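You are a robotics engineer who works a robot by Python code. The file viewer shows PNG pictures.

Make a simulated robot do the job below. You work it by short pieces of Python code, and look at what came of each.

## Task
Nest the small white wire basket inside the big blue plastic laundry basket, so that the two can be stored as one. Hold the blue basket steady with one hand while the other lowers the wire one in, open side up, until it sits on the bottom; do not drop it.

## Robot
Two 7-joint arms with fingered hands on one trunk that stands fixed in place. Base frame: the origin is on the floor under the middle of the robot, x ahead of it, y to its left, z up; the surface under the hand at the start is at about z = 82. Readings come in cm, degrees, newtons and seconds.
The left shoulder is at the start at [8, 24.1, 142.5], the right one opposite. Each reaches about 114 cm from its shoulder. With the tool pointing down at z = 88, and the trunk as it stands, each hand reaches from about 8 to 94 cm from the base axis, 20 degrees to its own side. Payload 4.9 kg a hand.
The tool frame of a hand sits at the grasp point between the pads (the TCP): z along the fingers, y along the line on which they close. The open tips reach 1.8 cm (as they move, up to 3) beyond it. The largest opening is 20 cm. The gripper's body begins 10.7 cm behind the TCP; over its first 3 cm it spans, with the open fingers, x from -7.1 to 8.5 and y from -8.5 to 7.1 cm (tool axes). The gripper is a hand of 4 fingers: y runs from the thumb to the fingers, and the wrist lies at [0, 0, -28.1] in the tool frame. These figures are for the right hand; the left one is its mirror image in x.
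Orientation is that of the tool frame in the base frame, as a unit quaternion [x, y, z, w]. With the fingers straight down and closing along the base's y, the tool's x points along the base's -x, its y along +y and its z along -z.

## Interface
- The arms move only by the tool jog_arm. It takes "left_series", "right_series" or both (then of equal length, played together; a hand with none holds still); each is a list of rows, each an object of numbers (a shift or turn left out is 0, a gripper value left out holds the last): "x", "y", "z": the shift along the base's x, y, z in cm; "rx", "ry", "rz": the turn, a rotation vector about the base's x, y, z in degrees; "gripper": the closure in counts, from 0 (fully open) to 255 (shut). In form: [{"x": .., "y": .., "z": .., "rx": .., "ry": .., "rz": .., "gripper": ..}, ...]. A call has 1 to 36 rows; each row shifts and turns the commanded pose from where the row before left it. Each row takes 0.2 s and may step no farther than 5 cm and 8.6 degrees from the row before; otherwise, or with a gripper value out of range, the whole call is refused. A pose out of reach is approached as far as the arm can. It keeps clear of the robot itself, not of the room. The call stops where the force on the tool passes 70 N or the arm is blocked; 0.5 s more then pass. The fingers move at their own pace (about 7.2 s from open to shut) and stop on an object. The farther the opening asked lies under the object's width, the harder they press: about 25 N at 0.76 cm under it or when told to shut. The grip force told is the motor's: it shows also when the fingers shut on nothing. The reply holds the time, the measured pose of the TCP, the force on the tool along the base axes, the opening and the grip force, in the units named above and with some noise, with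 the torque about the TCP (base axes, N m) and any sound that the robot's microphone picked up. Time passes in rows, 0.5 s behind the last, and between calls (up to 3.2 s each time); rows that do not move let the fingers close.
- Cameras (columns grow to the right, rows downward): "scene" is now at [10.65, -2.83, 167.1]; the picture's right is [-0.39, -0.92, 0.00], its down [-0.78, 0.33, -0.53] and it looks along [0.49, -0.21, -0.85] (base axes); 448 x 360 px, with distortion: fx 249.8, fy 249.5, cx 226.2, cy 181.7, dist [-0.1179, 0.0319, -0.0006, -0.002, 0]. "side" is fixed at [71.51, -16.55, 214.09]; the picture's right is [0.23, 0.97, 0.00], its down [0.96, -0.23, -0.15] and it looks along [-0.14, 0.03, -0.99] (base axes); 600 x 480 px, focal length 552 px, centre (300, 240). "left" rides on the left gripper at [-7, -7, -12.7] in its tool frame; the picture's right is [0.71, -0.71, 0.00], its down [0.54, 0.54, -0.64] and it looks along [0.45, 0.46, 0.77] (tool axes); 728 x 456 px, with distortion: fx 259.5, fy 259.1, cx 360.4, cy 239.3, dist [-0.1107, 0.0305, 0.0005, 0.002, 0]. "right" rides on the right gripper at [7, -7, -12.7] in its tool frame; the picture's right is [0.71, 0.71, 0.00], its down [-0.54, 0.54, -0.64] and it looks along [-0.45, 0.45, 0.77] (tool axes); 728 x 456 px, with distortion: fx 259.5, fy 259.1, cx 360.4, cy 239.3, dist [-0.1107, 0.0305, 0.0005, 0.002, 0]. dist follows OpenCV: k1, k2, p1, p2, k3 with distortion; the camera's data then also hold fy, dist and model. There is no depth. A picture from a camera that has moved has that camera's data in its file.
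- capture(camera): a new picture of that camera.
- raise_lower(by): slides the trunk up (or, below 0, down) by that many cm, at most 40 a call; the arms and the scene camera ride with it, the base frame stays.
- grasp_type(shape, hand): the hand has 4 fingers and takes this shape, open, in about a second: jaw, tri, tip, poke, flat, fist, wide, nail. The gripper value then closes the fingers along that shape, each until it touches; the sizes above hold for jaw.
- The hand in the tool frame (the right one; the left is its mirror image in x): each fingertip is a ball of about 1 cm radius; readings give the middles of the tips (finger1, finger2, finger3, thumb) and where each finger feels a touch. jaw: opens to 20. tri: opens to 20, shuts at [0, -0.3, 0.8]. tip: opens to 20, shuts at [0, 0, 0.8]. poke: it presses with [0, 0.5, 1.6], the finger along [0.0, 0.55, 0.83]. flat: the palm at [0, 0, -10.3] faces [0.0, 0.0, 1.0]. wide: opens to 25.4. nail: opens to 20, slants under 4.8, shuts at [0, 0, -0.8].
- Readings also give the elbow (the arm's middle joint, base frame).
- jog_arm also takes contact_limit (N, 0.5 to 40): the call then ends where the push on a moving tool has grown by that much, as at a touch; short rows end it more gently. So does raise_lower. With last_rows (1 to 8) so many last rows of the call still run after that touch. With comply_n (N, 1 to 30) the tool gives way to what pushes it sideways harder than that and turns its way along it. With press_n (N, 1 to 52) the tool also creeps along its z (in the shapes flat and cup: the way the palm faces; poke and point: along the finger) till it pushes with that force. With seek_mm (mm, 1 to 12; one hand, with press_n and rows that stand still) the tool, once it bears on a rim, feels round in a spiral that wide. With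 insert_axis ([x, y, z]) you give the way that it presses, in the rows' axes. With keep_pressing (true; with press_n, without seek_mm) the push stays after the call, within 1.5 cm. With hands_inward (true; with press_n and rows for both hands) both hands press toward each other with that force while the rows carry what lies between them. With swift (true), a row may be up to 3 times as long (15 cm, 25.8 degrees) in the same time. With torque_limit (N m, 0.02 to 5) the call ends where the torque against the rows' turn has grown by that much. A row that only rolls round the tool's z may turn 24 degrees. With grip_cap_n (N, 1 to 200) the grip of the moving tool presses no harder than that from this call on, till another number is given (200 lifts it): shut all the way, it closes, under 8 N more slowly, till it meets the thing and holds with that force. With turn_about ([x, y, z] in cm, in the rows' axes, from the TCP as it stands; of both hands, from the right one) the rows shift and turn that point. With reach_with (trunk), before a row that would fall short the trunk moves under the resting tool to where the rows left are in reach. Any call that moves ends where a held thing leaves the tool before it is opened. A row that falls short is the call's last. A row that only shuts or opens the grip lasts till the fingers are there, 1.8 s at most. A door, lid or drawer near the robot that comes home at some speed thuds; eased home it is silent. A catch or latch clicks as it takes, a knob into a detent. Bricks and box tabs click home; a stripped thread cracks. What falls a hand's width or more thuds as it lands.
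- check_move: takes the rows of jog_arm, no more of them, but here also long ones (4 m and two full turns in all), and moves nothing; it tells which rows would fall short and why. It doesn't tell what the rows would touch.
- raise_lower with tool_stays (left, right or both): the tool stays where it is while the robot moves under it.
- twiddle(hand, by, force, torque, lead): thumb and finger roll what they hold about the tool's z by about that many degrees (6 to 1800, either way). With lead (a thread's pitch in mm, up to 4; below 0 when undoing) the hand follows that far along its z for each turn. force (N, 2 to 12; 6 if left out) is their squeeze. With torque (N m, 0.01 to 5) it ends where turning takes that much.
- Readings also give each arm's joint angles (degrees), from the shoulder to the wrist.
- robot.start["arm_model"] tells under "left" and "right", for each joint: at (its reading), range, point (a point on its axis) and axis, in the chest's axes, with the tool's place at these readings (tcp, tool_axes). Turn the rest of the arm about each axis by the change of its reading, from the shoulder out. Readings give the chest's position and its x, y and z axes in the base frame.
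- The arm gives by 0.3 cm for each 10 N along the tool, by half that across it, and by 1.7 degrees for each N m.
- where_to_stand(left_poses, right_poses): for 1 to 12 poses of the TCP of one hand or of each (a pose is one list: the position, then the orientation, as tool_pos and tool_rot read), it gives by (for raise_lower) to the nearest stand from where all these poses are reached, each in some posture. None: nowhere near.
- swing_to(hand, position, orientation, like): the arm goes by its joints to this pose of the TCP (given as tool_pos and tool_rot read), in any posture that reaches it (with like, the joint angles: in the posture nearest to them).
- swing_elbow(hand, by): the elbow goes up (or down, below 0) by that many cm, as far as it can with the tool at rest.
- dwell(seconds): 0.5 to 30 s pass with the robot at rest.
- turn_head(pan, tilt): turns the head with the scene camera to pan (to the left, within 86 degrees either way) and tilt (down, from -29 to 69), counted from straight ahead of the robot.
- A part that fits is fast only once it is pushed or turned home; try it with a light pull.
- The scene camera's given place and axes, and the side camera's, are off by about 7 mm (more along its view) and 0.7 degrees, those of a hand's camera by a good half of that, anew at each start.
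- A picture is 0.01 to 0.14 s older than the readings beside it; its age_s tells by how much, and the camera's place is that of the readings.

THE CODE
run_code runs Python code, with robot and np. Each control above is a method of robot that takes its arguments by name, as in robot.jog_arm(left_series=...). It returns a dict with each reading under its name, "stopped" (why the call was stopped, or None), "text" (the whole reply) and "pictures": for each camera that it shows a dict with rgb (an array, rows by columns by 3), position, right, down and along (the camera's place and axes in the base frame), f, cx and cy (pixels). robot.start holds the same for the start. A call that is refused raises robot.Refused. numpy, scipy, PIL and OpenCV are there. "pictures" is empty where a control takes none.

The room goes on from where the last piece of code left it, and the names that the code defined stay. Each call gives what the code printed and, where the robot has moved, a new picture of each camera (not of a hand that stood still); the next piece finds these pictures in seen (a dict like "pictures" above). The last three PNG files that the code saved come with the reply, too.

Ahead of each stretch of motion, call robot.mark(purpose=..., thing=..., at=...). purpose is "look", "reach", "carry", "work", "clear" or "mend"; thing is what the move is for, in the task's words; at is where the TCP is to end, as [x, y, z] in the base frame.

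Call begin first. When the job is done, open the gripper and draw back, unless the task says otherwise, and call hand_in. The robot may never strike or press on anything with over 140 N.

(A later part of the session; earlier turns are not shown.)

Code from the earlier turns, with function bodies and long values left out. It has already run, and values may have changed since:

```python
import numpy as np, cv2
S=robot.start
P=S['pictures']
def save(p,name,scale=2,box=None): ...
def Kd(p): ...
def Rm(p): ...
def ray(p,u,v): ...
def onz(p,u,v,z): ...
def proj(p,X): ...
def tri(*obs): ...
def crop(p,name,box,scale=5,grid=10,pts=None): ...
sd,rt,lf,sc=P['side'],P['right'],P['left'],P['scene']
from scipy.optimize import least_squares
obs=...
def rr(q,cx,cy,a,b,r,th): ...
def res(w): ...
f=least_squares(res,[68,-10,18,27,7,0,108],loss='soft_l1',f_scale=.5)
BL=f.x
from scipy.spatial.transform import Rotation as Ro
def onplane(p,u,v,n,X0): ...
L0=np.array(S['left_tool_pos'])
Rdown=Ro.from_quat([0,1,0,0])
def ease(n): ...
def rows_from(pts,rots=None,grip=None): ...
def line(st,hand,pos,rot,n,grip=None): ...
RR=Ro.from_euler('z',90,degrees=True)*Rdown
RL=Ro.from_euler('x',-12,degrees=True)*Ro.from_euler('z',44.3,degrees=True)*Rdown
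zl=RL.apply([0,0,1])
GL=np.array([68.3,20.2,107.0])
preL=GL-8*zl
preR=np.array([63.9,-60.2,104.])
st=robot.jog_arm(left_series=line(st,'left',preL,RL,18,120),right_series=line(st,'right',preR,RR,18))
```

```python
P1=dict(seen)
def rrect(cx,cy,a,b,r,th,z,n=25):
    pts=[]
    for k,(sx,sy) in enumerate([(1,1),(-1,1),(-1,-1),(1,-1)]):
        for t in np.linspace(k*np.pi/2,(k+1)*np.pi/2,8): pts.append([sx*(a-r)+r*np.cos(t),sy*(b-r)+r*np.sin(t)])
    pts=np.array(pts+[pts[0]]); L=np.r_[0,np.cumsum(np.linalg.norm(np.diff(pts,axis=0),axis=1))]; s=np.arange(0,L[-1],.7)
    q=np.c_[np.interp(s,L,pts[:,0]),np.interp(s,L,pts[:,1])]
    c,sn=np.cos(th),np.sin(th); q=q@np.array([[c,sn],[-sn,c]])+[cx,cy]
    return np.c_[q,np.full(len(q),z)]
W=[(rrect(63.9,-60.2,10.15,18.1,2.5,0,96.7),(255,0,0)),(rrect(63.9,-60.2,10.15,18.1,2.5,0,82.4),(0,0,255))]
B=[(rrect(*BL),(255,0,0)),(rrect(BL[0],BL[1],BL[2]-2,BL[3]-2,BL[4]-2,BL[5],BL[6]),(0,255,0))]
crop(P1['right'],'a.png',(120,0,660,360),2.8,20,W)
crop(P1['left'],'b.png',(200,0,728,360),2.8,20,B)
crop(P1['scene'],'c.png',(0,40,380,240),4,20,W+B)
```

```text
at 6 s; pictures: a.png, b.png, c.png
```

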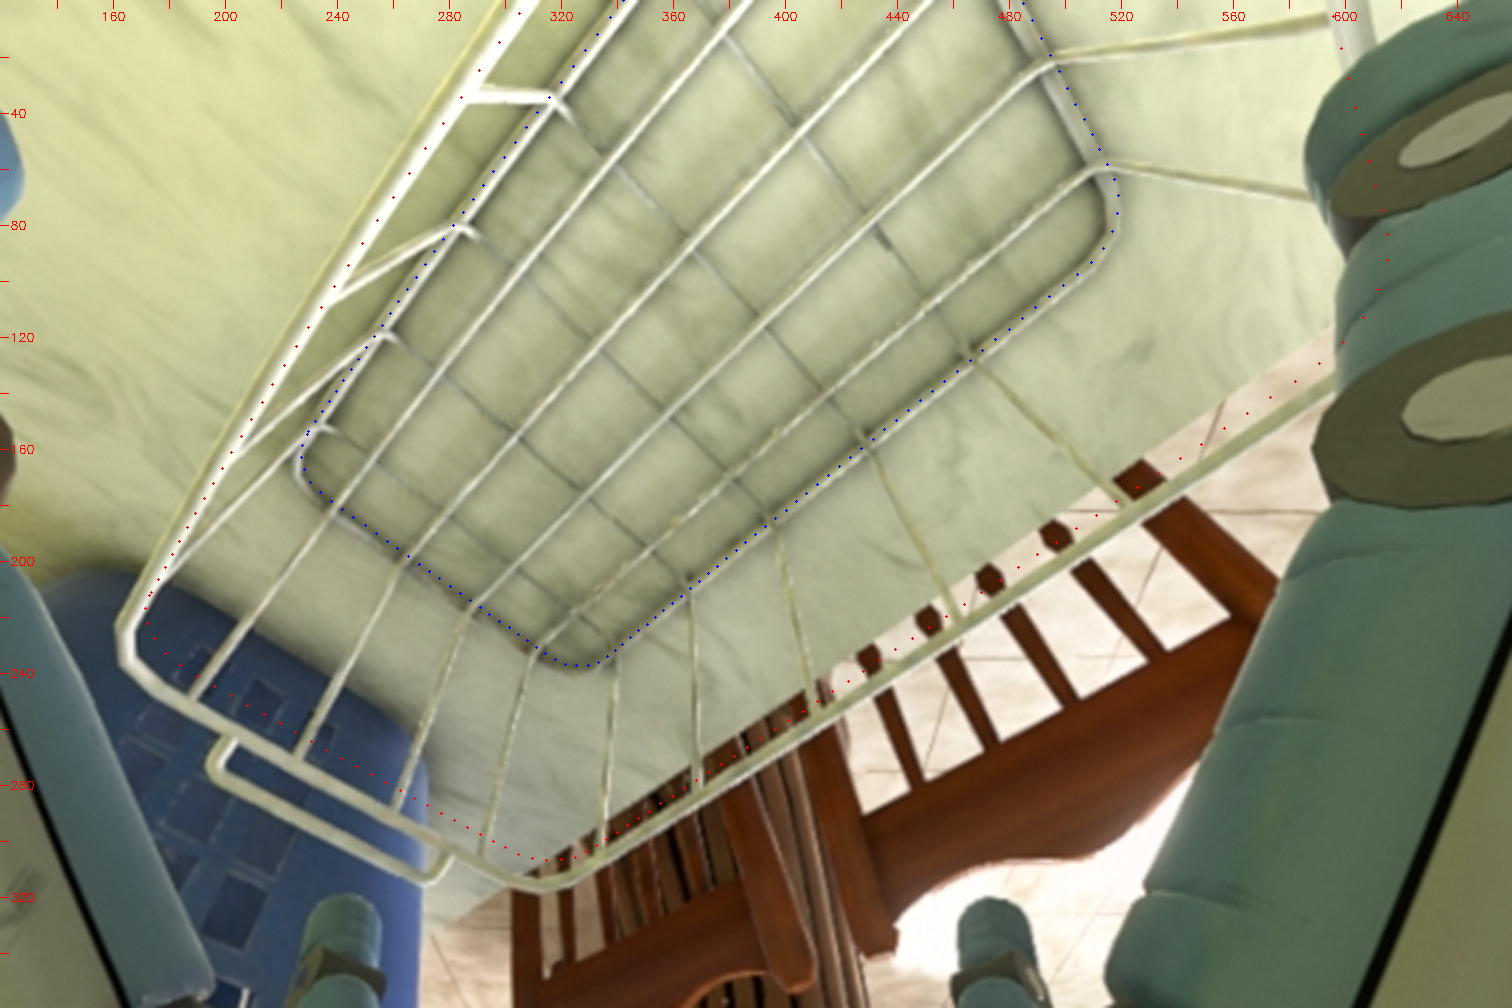

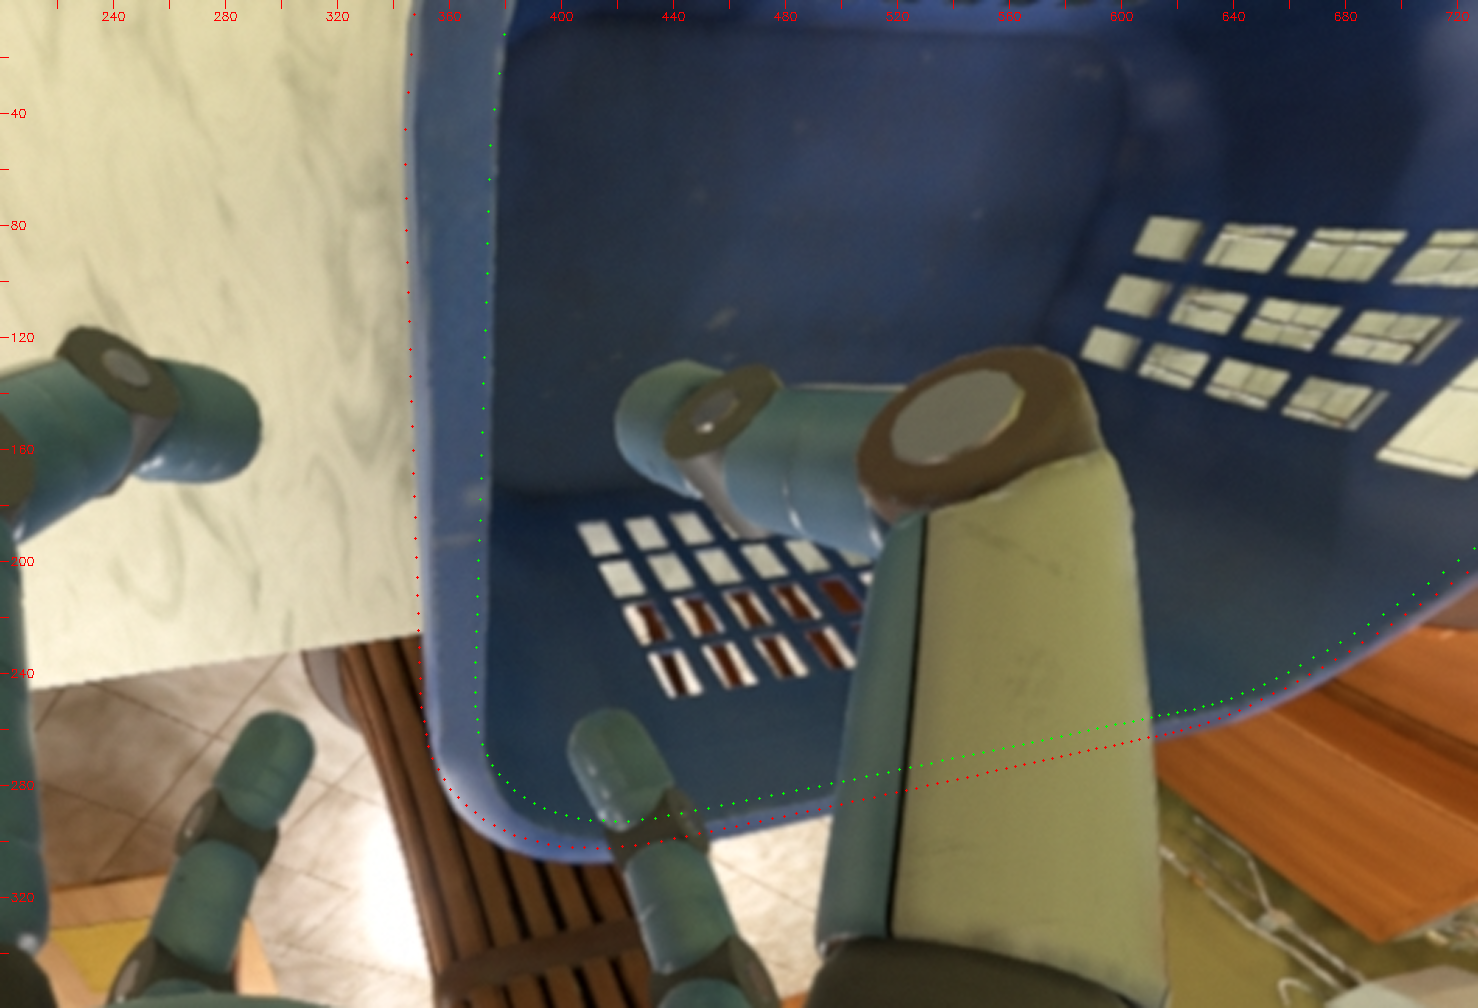

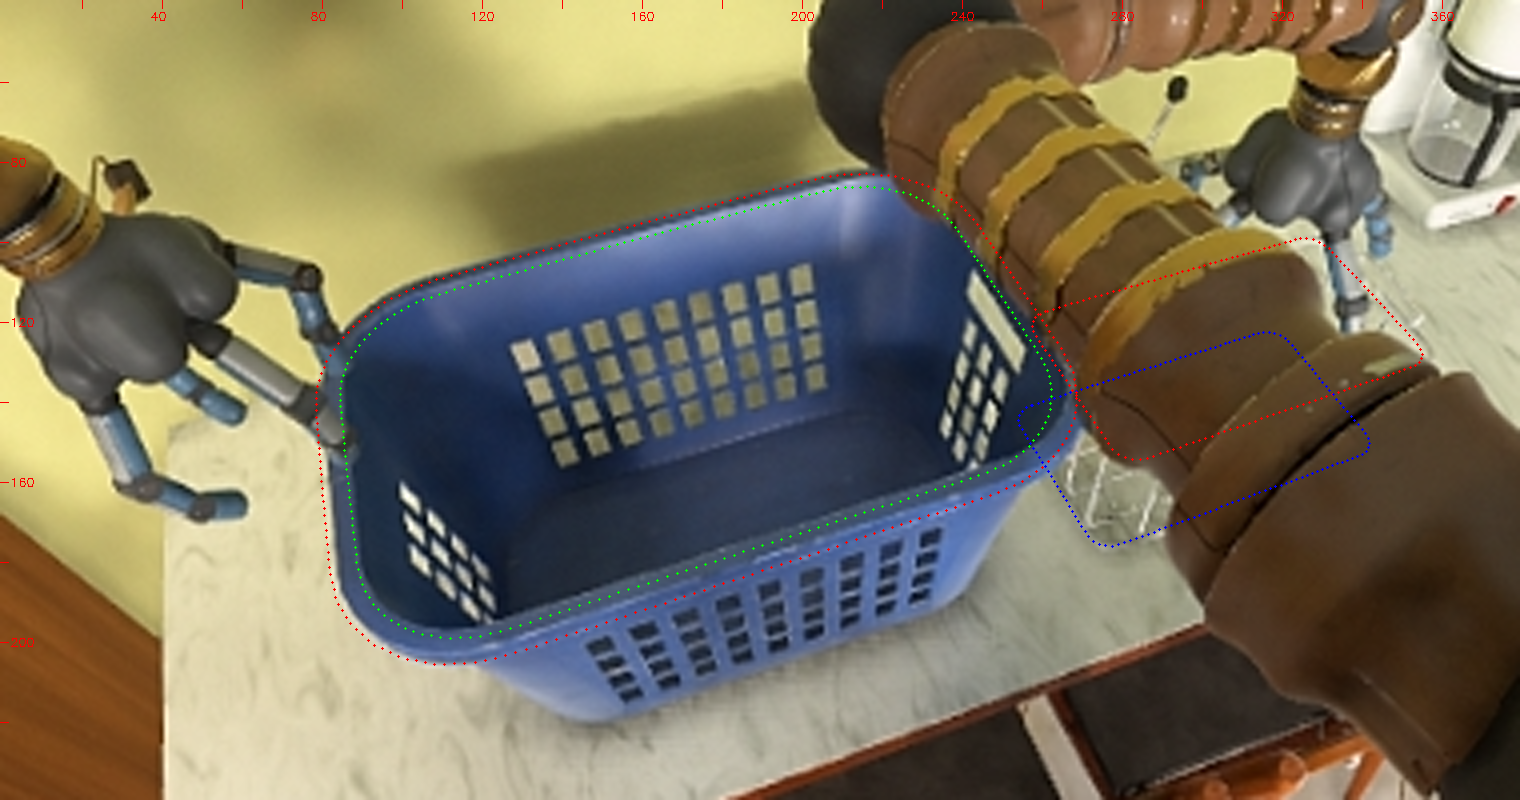

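```python
o1=np.array([(105,60),(150,125),(335,285),(635,548),(890,778),(960,828),(1060,765),(1297,528),(1362,460),(1345,405),(1200,215),(1040,10)])/5+[160,0]-.5
o2=np.array([(515,10),(467,93),(328,305),(228,465),(160,585),(125,645),(190,703),(297,762),(395,812),(482,860),(545,885),(603,857),(700,796),(812,722),(958,625),(1130,512),(1320,385),(1345,15)])/2.8+[120,0]-.5
ob=[(rt,o1),(P1['right'],o2)]
f=least_squares(lambda w:np.concatenate([rr(np.array([onz(p,u,v,w[6]) for u,v in uv]),*w[:6]) for p,uv in ob]),[63.9,-60.2,10.15,18.1,2.5,0,97],loss='soft_l1',f_scale=.3)
print(f.x,np.degrees(f.x[5]),f.fun); WR=f.x
for a,b in [((257,51),None),((280,73),(555,100)),((302,93.5),(462,228)),((323,112.5),(383,335)),((342,131.5),(320,428)),((407,90),(535,650)),((362,134),(335,505))]:
    if b: print(tri((rt,*a),(P1['right'],b[0]/2.8+119.5,b[1]/2.8-.5)))
print([onz(P1['right'],*uv,WR[6]) for uv in o2[[1,2,3,4,11,12,13,14,15]]])
crop(P1['scene'],'a.png',(70,150,190,230),10)
crop(rt,'b.png',(335,120,485,290),6)
```

```text
[ 63.94 -60.03   9.87  17.84   1.48   0.01  97.92] 0.4069180434584987 [ 0.14 -0.03 -0.09 -0.04  0.11 -0.1   0.1  -0.28 -0.12  0.04  0.14  0.22  0.08 -0.05 -0.06 -0.   -0.    0.13  0.06  0.09 -0.05  0.11 -0.   -0.07 -0.02 -0.07
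 -0.1  -0.02 -0.   -0.11]
(array([ 73.65, -63.95,  83.93]), [0.05, 0.05])
(array([ 73.53, -58.1 ,  84.33]), [0.03, 0.03])
(array([ 73.54, -52.23,  84.09]), [0.1, 0.1])
(array([ 73.6 , -46.36,  84.03]), [0.03, 0.03])
(array([ 57.37, -42.33,  82.94]), [0.09, 0.09])
(array([ 71.02, -42.39,  82.88]), [0.01, 0.01])
[array([ 73.79, -64.02,  97.92]), array([ 73.74, -58.13,  97.92]), array([ 73.75, -52.27,  97.92]), array([ 73.71, -46.63,  97.92]), array([ 54.04, -46.16,  97.92]), array([ 54.02, -51.98,  97.92]), array([ 54.12, -57.65,  97.92]), array([ 54.19, -63.76,  97.92]), array([ 54.16, -69.75,  97.92])]
at 6 s; pictures: a.png, b.png
```

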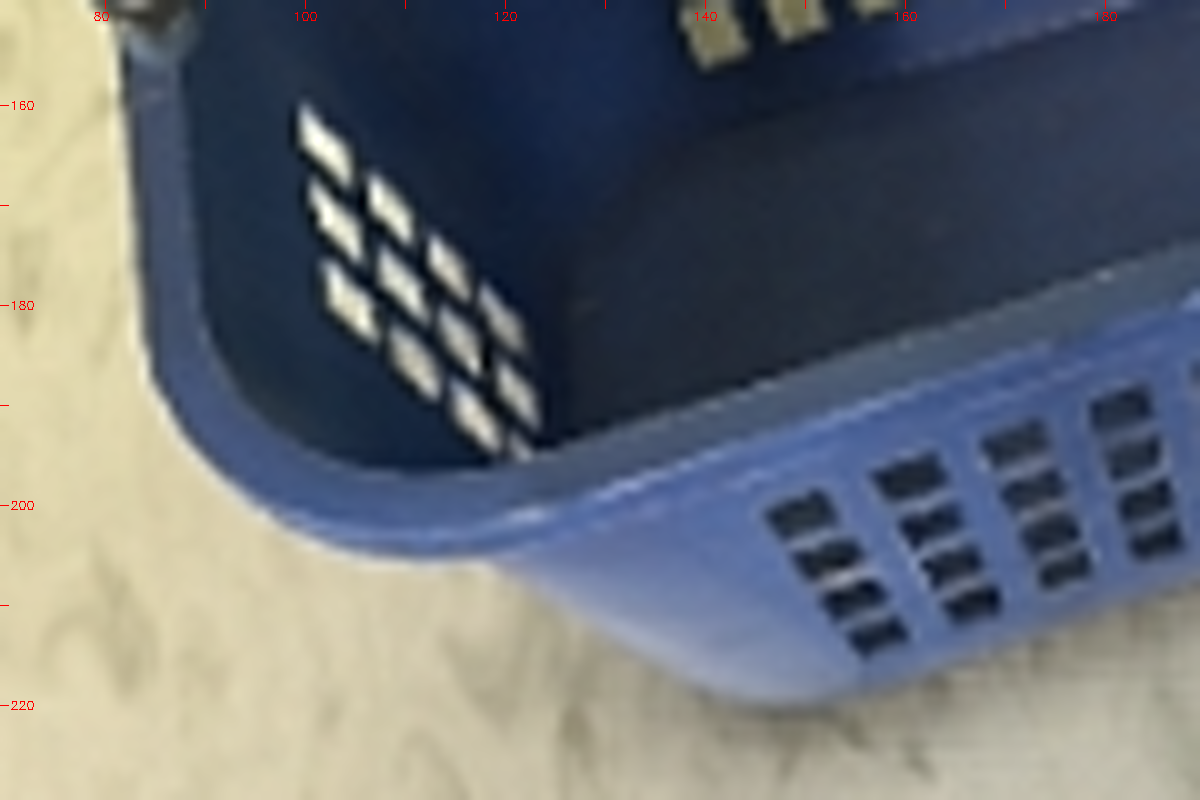

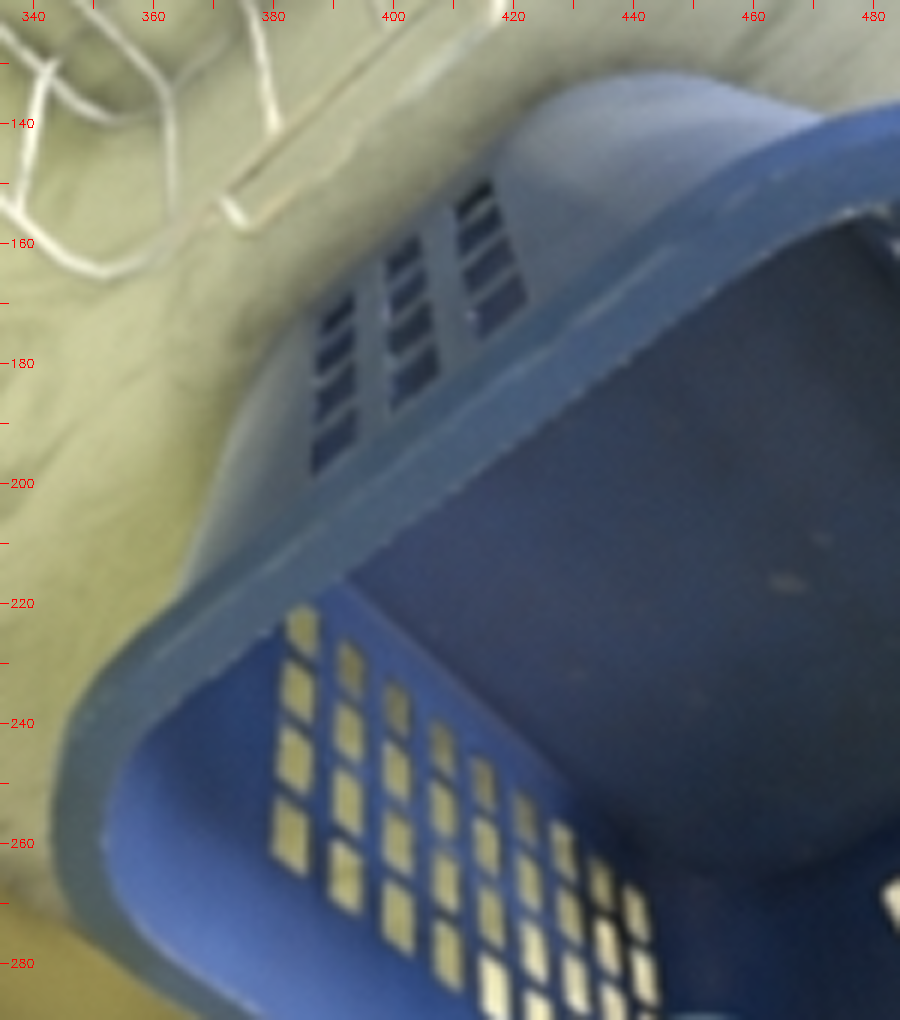

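```python
def brief(st):
    print('t',st['clock'],'stopped',st['stopped'])
    for h in ('left','right'):
        print(' ',h,st[h+'_tool_pos'],'F',st[h+'_force'],'T',st[h+'_ft_torque'],'w',st[h+'_grip_width'],'g',st[h+'_finger_force'])
    for k in st:
        if any(s in k for s in ('touch','sound','mean','feel','hear')): print('  ',k,st[k])
RL=Ro.from_euler('x',-9,degrees=True)*Ro.from_euler('z',44.5,degrees=True)*Rdown
RR=Ro.from_euler('z',90.4,degrees=True)*Rdown
GL=np.array([68.3,20.25,108.0]); GR=np.array([63.9,-59.85,96.8])
robot.mark(purpose='reach',thing='small white wire basket (right hand) and rim of the blue laundry basket (left hand)',at=GR.tolist())
st=robot.jog_arm(left_series=line(st,'left',GL,RL,7,160),right_series=line(st,'right',GR,RR,7,20))
brief(st)
if st['stopped'] is None and max(np.linalg.norm(st['left_force']),np.linalg.norm(st['right_force']))<3:
    st=robot.jog_arm(left_series=[dict(gripper=225)]*2,right_series=[dict(gripper=68)]*2,grip_cap_n=14)
    print(st['text'])
```

```text
t 7.2 stopped None
  left [68.27, 20.43, 108.05] F [0.4, 0.2, 0.0] T [0.01, 0.04, 0.02] w 7.46 g 0.0
  right [63.92, -59.77, 96.88] F [-1.5, 0.1, 0.2] T [0.0, 0.04, 0.03] w 23.13 g 0.1
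clock: 8.9
left_tool_pos: [68.27, 20.48, 107.95]
left_tool_rot: [-0.375, 0.924, -0.075, -0.028]
left_force: [-0.1, -1.1, 0.2]
left_mean force: [-0.05, -1.29, 0.04]
left_ft_torque: [0.04, 0.0, 0.0]
left_grip_width: 4.23
left_finger_force: 14.0
left_shape: jaw
left_fingertips: [[-2.4, 0.16, 0.41], [-0.07, 2.24, 0.38], [2.47, -0.19, 0.52], [0.0, -2.63, 0.52]]
left_touch: [[-1.94, -0.37, 0.6], [0.5, 1.81, 0.65], [1.93, 0.34, 0.54], [-0.46, -2.11, 0.65]]
left_joint angles: [50.3, 83.4, -93.0, 103.5, -92.1, 80.9, 7.3]
left_elbow: [39.35, 55.33, 137.4]
right_tool_pos: [63.85, -59.75, 96.95]
right_tool_rot: [0.71, -0.704, 0.003, -0.003]
right_force: [0.6, -1.1, 2.9]
right_mean force: [0.45, 0.0, 0.84]
right_ft_torque: [0.04, -0.56, -0.01]
right_grip_width: 18.43
right_finger_force: 6.8
right_shape: wide
right_fingertips: [[7.91, -0.05, 1.31], [0.06, 10.9, 0.65], [-7.87, 0.08, 1.39], [0.09, -11.47, 0.59]]
right_touch: [-, [0.01, 10.17, -0.26], -, [-0.01, -10.33, -0.66]]
right_joint angles: [-8.9, 82.7, 104.3, 87.6, 97.8, 75.4, -81.2]
right_elbow: [52.09, -21.17, 136.24]
left joints allow a turn about the tool's z of: [170.0, -160.0]
right joints allow a turn about the tool's z of: [250.0, -90.0]
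trunk travel left (down, up): [-44.3, 39.7]
chest position: [0.91, 0.06, 142.94]
chest axes: [[1.0, 0.0001, -0.0055], [-0.0001, 1.0, -0.0003], [0.0055, 0.0003, 1.0]]
head pan, tilt: [-22.7, 57.8]
at 9 s; pictures: scene, right, left, side
```

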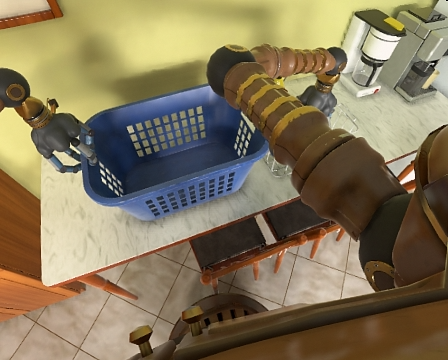

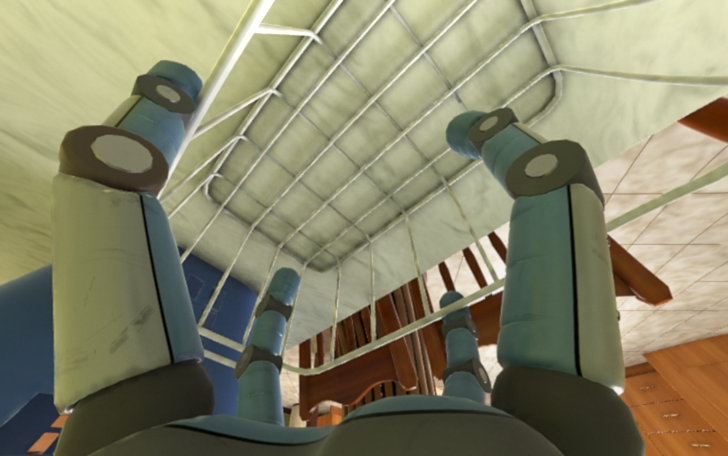

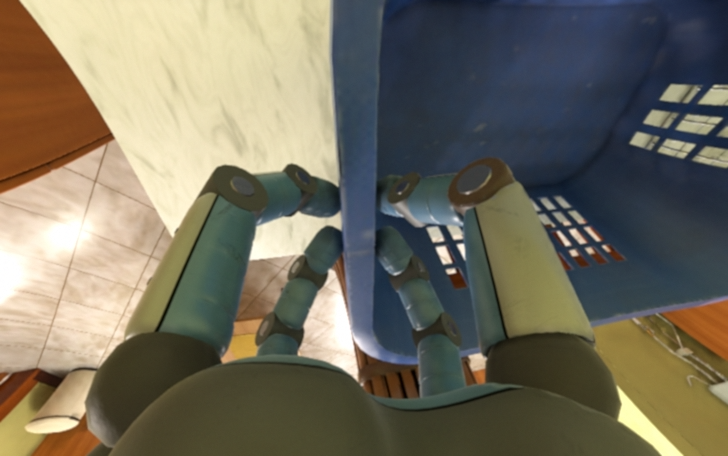

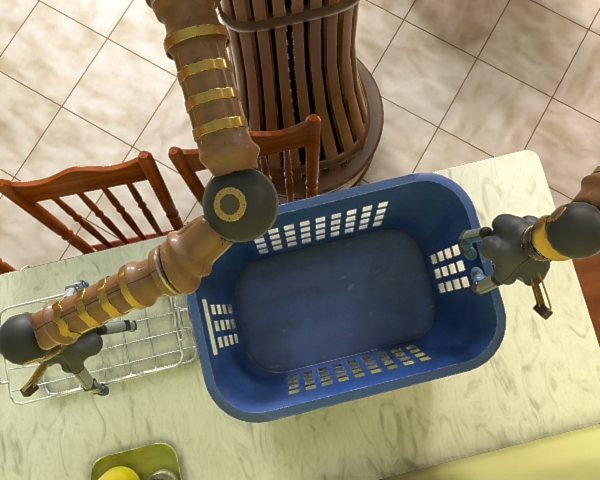

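```python
P2=dict(seen)
st=robot.jog_arm(right_series=[dict(gripper=88)],grip_cap_n=14); brief(st); print(st['right_fingertips'])
robot.mark(purpose='carry',thing='small white wire basket',at=[63.9,-60.2,102.0])
if st['right_finger_force']>8:
    st=robot.jog_arm(right_series=line(st,'right',[63.9,-60.2,102.0],None,6)); brief(st); print(st['right_fingertips'])
```

```text
t 9.6 stopped None
  left [68.27, 20.49, 107.97] F [0.1, -1.2, 0.9] T [0.06, 0.04, 0.04] w 4.23 g 13.3
  right [63.93, -59.74, 96.96] F [1.6, 0.0, 3.4] T [0.02, -0.51, 0.04] w 18.48 g 14.2
   left_mean force [-0.23, -1.31, -0.07]
   left_touch [[-1.85, -0.44, 0.62], [0.35, 1.84, 0.52], [2.05, 0.42, 0.5], [-0.53, -2.1, 0.57]]
   right_mean force [1.46, -0.29, 2.66]
   right_touch [None, [0.02, 10.3, -0.44], None, [-0.04, -10.24, -0.69]]
[[7.91, -0.05, 1.31], [-0.03, 10.98, 0.67], [-7.87, 0.08, 1.39], [-0.06, -11.34, 0.7]]
t 11.3 stopped None
  left [68.31, 20.49, 107.96] F [0.6, 0.7, -1.2] T [0.05, -0.02, 0.08] w 4.25 g 13.9
  right [63.96, -60.38, 101.84] F [0.4, -1.1, -4.4] T [-0.02, 0.0, 0.0] w 18.3 g 14.3
   left_touch [[-1.88, -0.37, 0.61], [0.36, 1.71, 0.57], [1.97, 0.41, 0.52], [-0.47, -1.99, 0.57]]
   right_touch [None, [-0.01, 10.23, -0.5], None, [0.0, -10.29, -0.4]]
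[[7.91, -0.05, 1.31], [-0.01, 11.06, 0.56], [-7.87, 0.08, 1.39], [-0.06, -11.34, 0.7]]
at 11 s; pictures: scene, right, side
```

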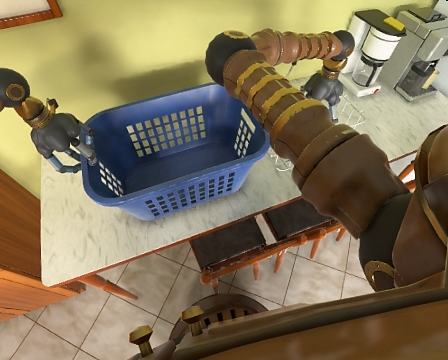

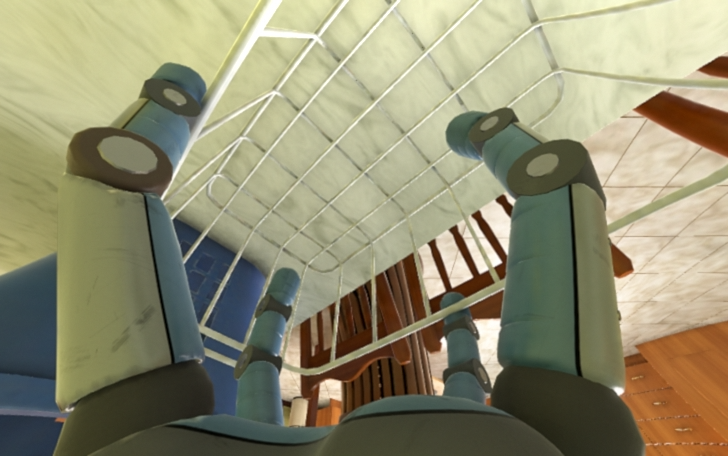

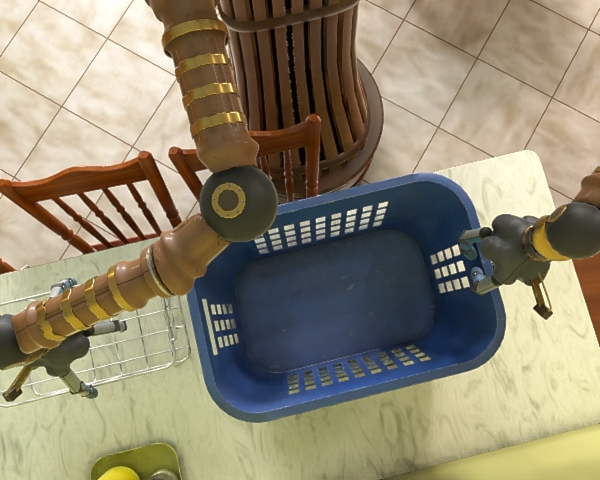

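```python
def path(way,n,rad):
    way=[np.array(w,float) for w in way]; pts=[way[0]]
    for a,b,c in zip(way,way[1:],way[2:]):
        p=b+(a-b)/np.linalg.norm(a-b)*min(rad,np.linalg.norm(a-b)*.5); q=b+(c-b)/np.linalg.norm(c-b)*min(rad,np.linalg.norm(c-b)*.5)
        pts+=[(1-t)**2*p+2*t*(1-t)*b+t*t*q for t in np.linspace(0,1,20)]
    pts=np.array(pts+[way[-1]]); L=np.r_[0,np.cumsum(np.linalg.norm(np.diff(pts,axis=0),axis=1))]; s=ease(n)*L[-1]
    return np.c_[[np.interp(s,L,pts[:,k]) for k in range(3)]].T
p0=np.array(st['right_tool_pos']); over=[68.2,-8.2,128.0]
pts=path([p0,[64,-60.6,129.5],over],32,8)
r0=Ro.from_quat(st['right_tool_rot']); rots=[Ro.from_euler('z',-1.0*k,degrees=True)*r0 for k in ease(32)]
rows=rows_from(pts,rots)
c=robot.check_move(right_series=rows); print(c['text'])
if 'every row is in reach' in c['text']:
    robot.mark(purpose='carry',thing='small white wire basket',at=over)
    st=robot.jog_arm(right_series=rows); brief(st); print(st['right_elbow'],st['right_joint angles'],st['chest position'])
```

```text
every row is in reach
right fingertips at the last pose, as now bent (base frame): [[67.9, -15.9, 126.7], [56.9, -7.9, 127.4], [68.1, -0.1, 126.7], [79.3, -8.1, 127.3]]
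t 18.9 stopped None
  left [68.23, 20.58, 107.86] F [0.3, -1.0, 0.3] T [0.09, 0.05, 0.07] w 4.38 g 13.5
  right [67.97, -8.02, 127.98] F [0.4, -0.3, -5.1] T [0.02, 0.02, -0.01] w 18.29 g 14.0
   left_touch [[-1.89, -0.32, 0.62], [0.39, 1.75, 0.51], [2.0, 0.42, 0.54], [-0.46, -2.08, 0.5]]
   right_touch [None, [0.11, 10.26, -0.48], None, [-0.02, -10.33, -0.35]]
[32.09, 13.04, 149.91] [-62.1, 98.8, 80.7, 98.2, 80.4, 97.7, -36.8] [0.66, 0.3, 142.57]
at 19 s; pictures: scene, right, side
```

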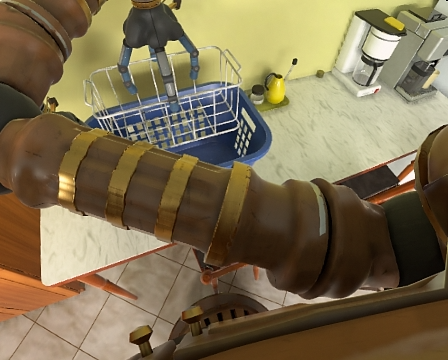

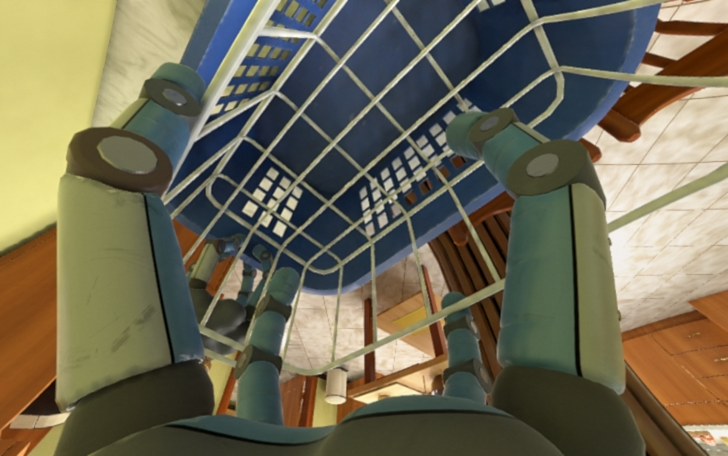

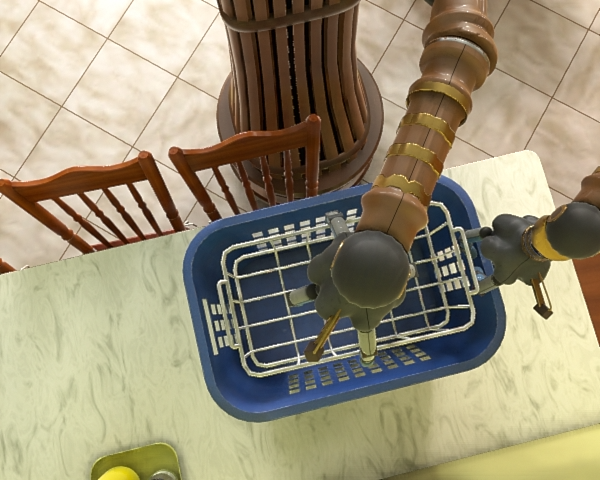

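```python
robot.mark(purpose='carry',thing='small white wire basket',at=[68.2,-7.9,97.2])
st=robot.jog_arm(right_series=line(st,'right',[68.2,-7.9,100.0],None,15)); brief(st)
if st['stopped'] is None and st['right_force'][2]<-3:
    st=robot.jog_arm(right_series=[dict(z=-.45)]*3+[dict(z=-.3)]*2+[dict(z=-.2)]*8,contact_limit=3.5); brief(st)
```

```text
t 22.2 stopped None
  left [68.24, 20.58, 107.86] F [0.2, -0.6, 0.7] T [0.06, 0.01, 0.08] w 4.34 g 14.2
  right [68.19, -7.73, 100.04] F [0.5, -0.5, -5.1] T [-0.02, 0.01, -0.02] w 18.29 g 14.0
   left_touch [[-1.97, -0.41, 0.64], [0.41, 1.82, 0.56], [2.0, 0.4, 0.5], [-0.51, -2.15, 0.49]]
   right_touch [None, [0.0, 10.34, -0.39], None, [0.01, -10.31, -0.42]]
t 24.7 stopped stopped in row 10 (right hand): the force on the tool changed by as much as was asked; the commanded pose now lies on the row's line, as far along as the tool got
  left [68.22, 20.58, 107.83] F [1.1, 0.5, -0.9] T [0.06, 0.03, 0.07] w 4.43 g 13.6
  right [68.33, -7.82, 97.57] F [0.9, 0.7, -3.5] T [-0.02, -0.13, -0.05] w 18.29 g 14.0
   left_touch [[-1.91, -0.34, 0.65], [0.38, 1.8, 0.52], [1.96, 0.36, 0.5], [-0.5, -2.09, 0.49]]
   right_touch [None, [-0.06, 10.39, -0.43], None, [0.06, -10.29, -0.47]]
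at 25 s; pictures: scene, right, side
```

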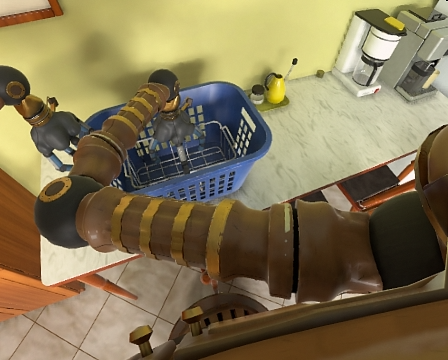

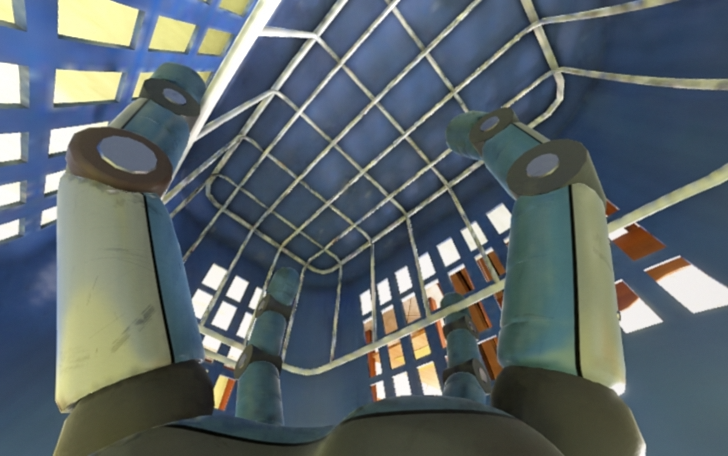

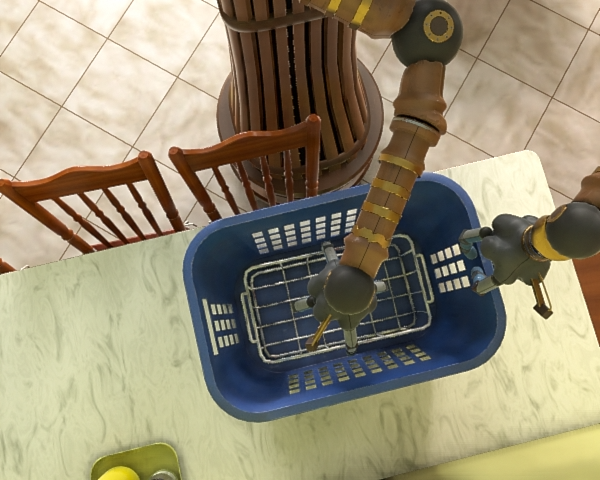

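```python
st=robot.jog_arm(right_series=[dict(z=-.15),dict(z=-.15),dict(z=0),dict(z=0),dict(z=0)]); brief(st)
```

```text
t 25.8 stopped None
  left [68.22, 20.58, 107.83] F [2.1, 2.4, 0.2] T [0.06, -0.01, 0.1] w 4.46 g 14.2
  right [68.26, -8.01, 97.47] F [-1.5, -0.8, -0.5] T [-0.01, -0.41, -0.02] w 18.29 g 13.7
   left_mean force [1.8, 1.16, -0.32]
   left_touch [[-1.9, -0.36, 0.6], [0.38, 1.86, 0.51], [2.04, 0.4, 0.53], [-0.48, -2.07, 0.57]]
   right_mean force [-1.09, -0.13, 0.59]
   right_touch [None, [0.02, 10.31, -0.38], None, [0.01, -10.28, -0.49]]
at 26 s; pictures: scene, side
```

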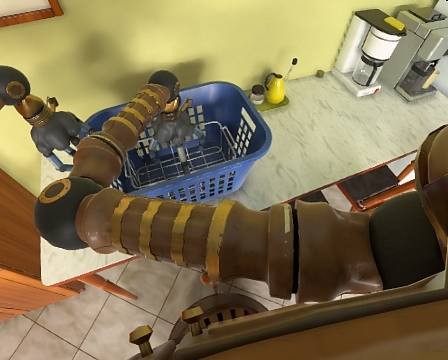

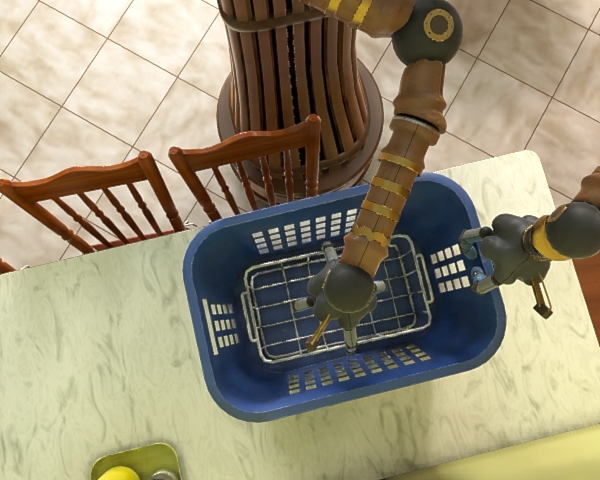

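```python
robot.mark(purpose='clear',thing='small white wire basket',at=[68.2,-8.0,126.0])
st=robot.jog_arm(right_series=[dict(gripper=20)]); brief(st); print(st['right_fingertips'])
ft=np.array(st['right_fingertips'])
if ft[1,1]>12 and ft[3,1]<-12:
    st=robot.jog_arm(right_series=line(st,'right',[68.2,-8.0,126.0],None,12)); brief(st)
    if st['stopped'] is None and abs(st['right_force'][2])<2.5:
        backL=[66.0,25.0,125.0]
        robot.mark(purpose='clear',thing='big blue plastic laundry basket',at=backL)
        st=robot.jog_arm(left_series=[dict(gripper=150)]); brief(st)
        if st['left_grip_width']>7:
            p0=np.array(st['left_tool_pos'])
            st=robot.jog_arm(left_series=rows_from(path([p0,p0+[0,1,8],backL],10,4),None,70)); brief(st)
```

```text
t 28.8 stopped None
  left [68.21, 20.57, 107.83] F [2.2, 0.4, -0.1] T [0.05, 0.01, 0.06] w 4.42 g 14.0
  right [68.14, -7.88, 97.49] F [-0.3, -0.6, 0.5] T [0.02, 0.0, 0.0] w 23.45 g 0.1
   left_mean force [1.64, 0.95, -0.01]
   left_touch [[-1.9, -0.39, 0.58], [0.44, 1.82, 0.5], [1.99, 0.39, 0.51], [-0.46, -2.05, 0.5]]
   right_mean force [-0.01, -0.11, -0.66]
[[12.72, -0.05, -0.34], [-0.05, 12.72, -0.31], [-12.59, -0.01, -0.25], [0.04, -12.69, -0.39]]
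t 31.5 stopped None
  left [68.22, 20.57, 107.83] F [1.0, 1.1, 0.4] T [0.08, -0.03, 0.04] w 4.39 g 13.8
  right [68.2, -8.04, 125.84] F [0.2, -0.8, -0.1] T [-0.01, 0.02, 0.0] w 23.45 g 0.1
   left_touch [[-1.92, -0.43, 0.64], [0.34, 1.85, 0.47], [2.02, 0.4, 0.57], [-0.46, -1.96, 0.52]]
t 33.0 stopped None
  left [68.18, 20.55, 107.85] F [0.0, 0.3, -0.1] T [-0.01, -0.02, 0.03] w 8.22 g 0.1
  right [68.18, -8.05, 125.8] F [-0.9, -0.5, -0.3] T [-0.01, -0.03, 0.0] w 23.45 g 0.2
   left_mean force [0.39, 0.1, 0.1]
   right_mean force [-0.21, -0.07, 0.1]
t 35.4 stopped None
  left [65.9, 24.96, 124.99] F [0.4, 0.3, 0.7] T [-0.02, -0.01, 0.0] w 14.28 g 0.0
  right [68.2, -8.04, 125.79] F [-0.4, -0.1, -0.6] T [0.04, 0.01, -0.02] w 23.45 g 0.0
at 35 s; pictures: scene, right, left, side
```

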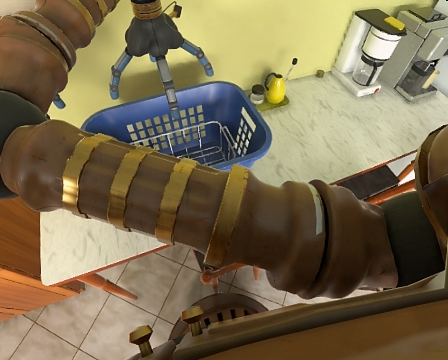

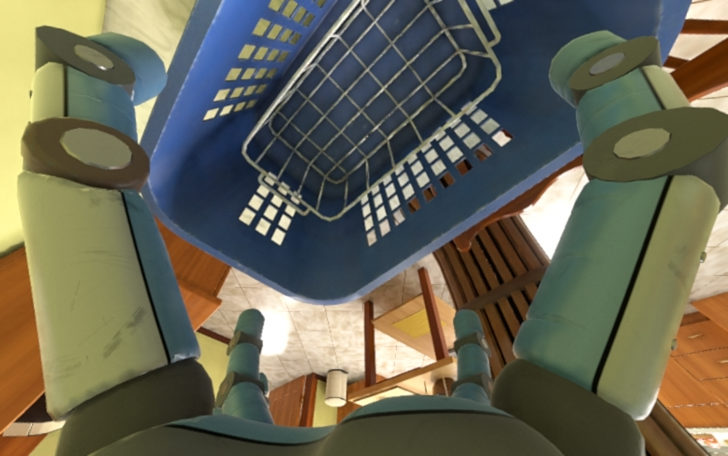

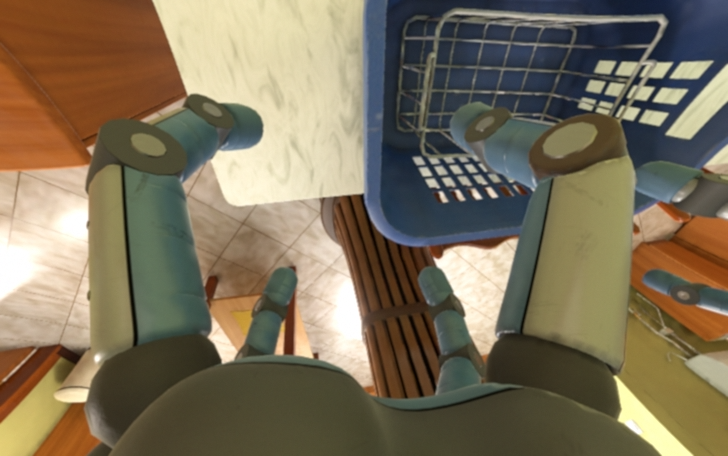

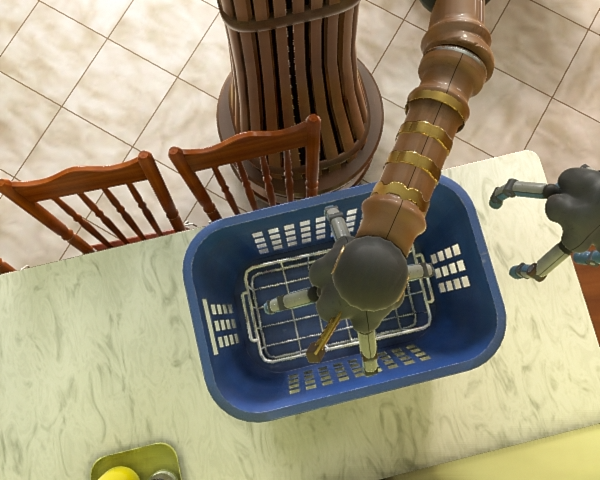

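Request:
hand_in()

```text
Handed in.
```

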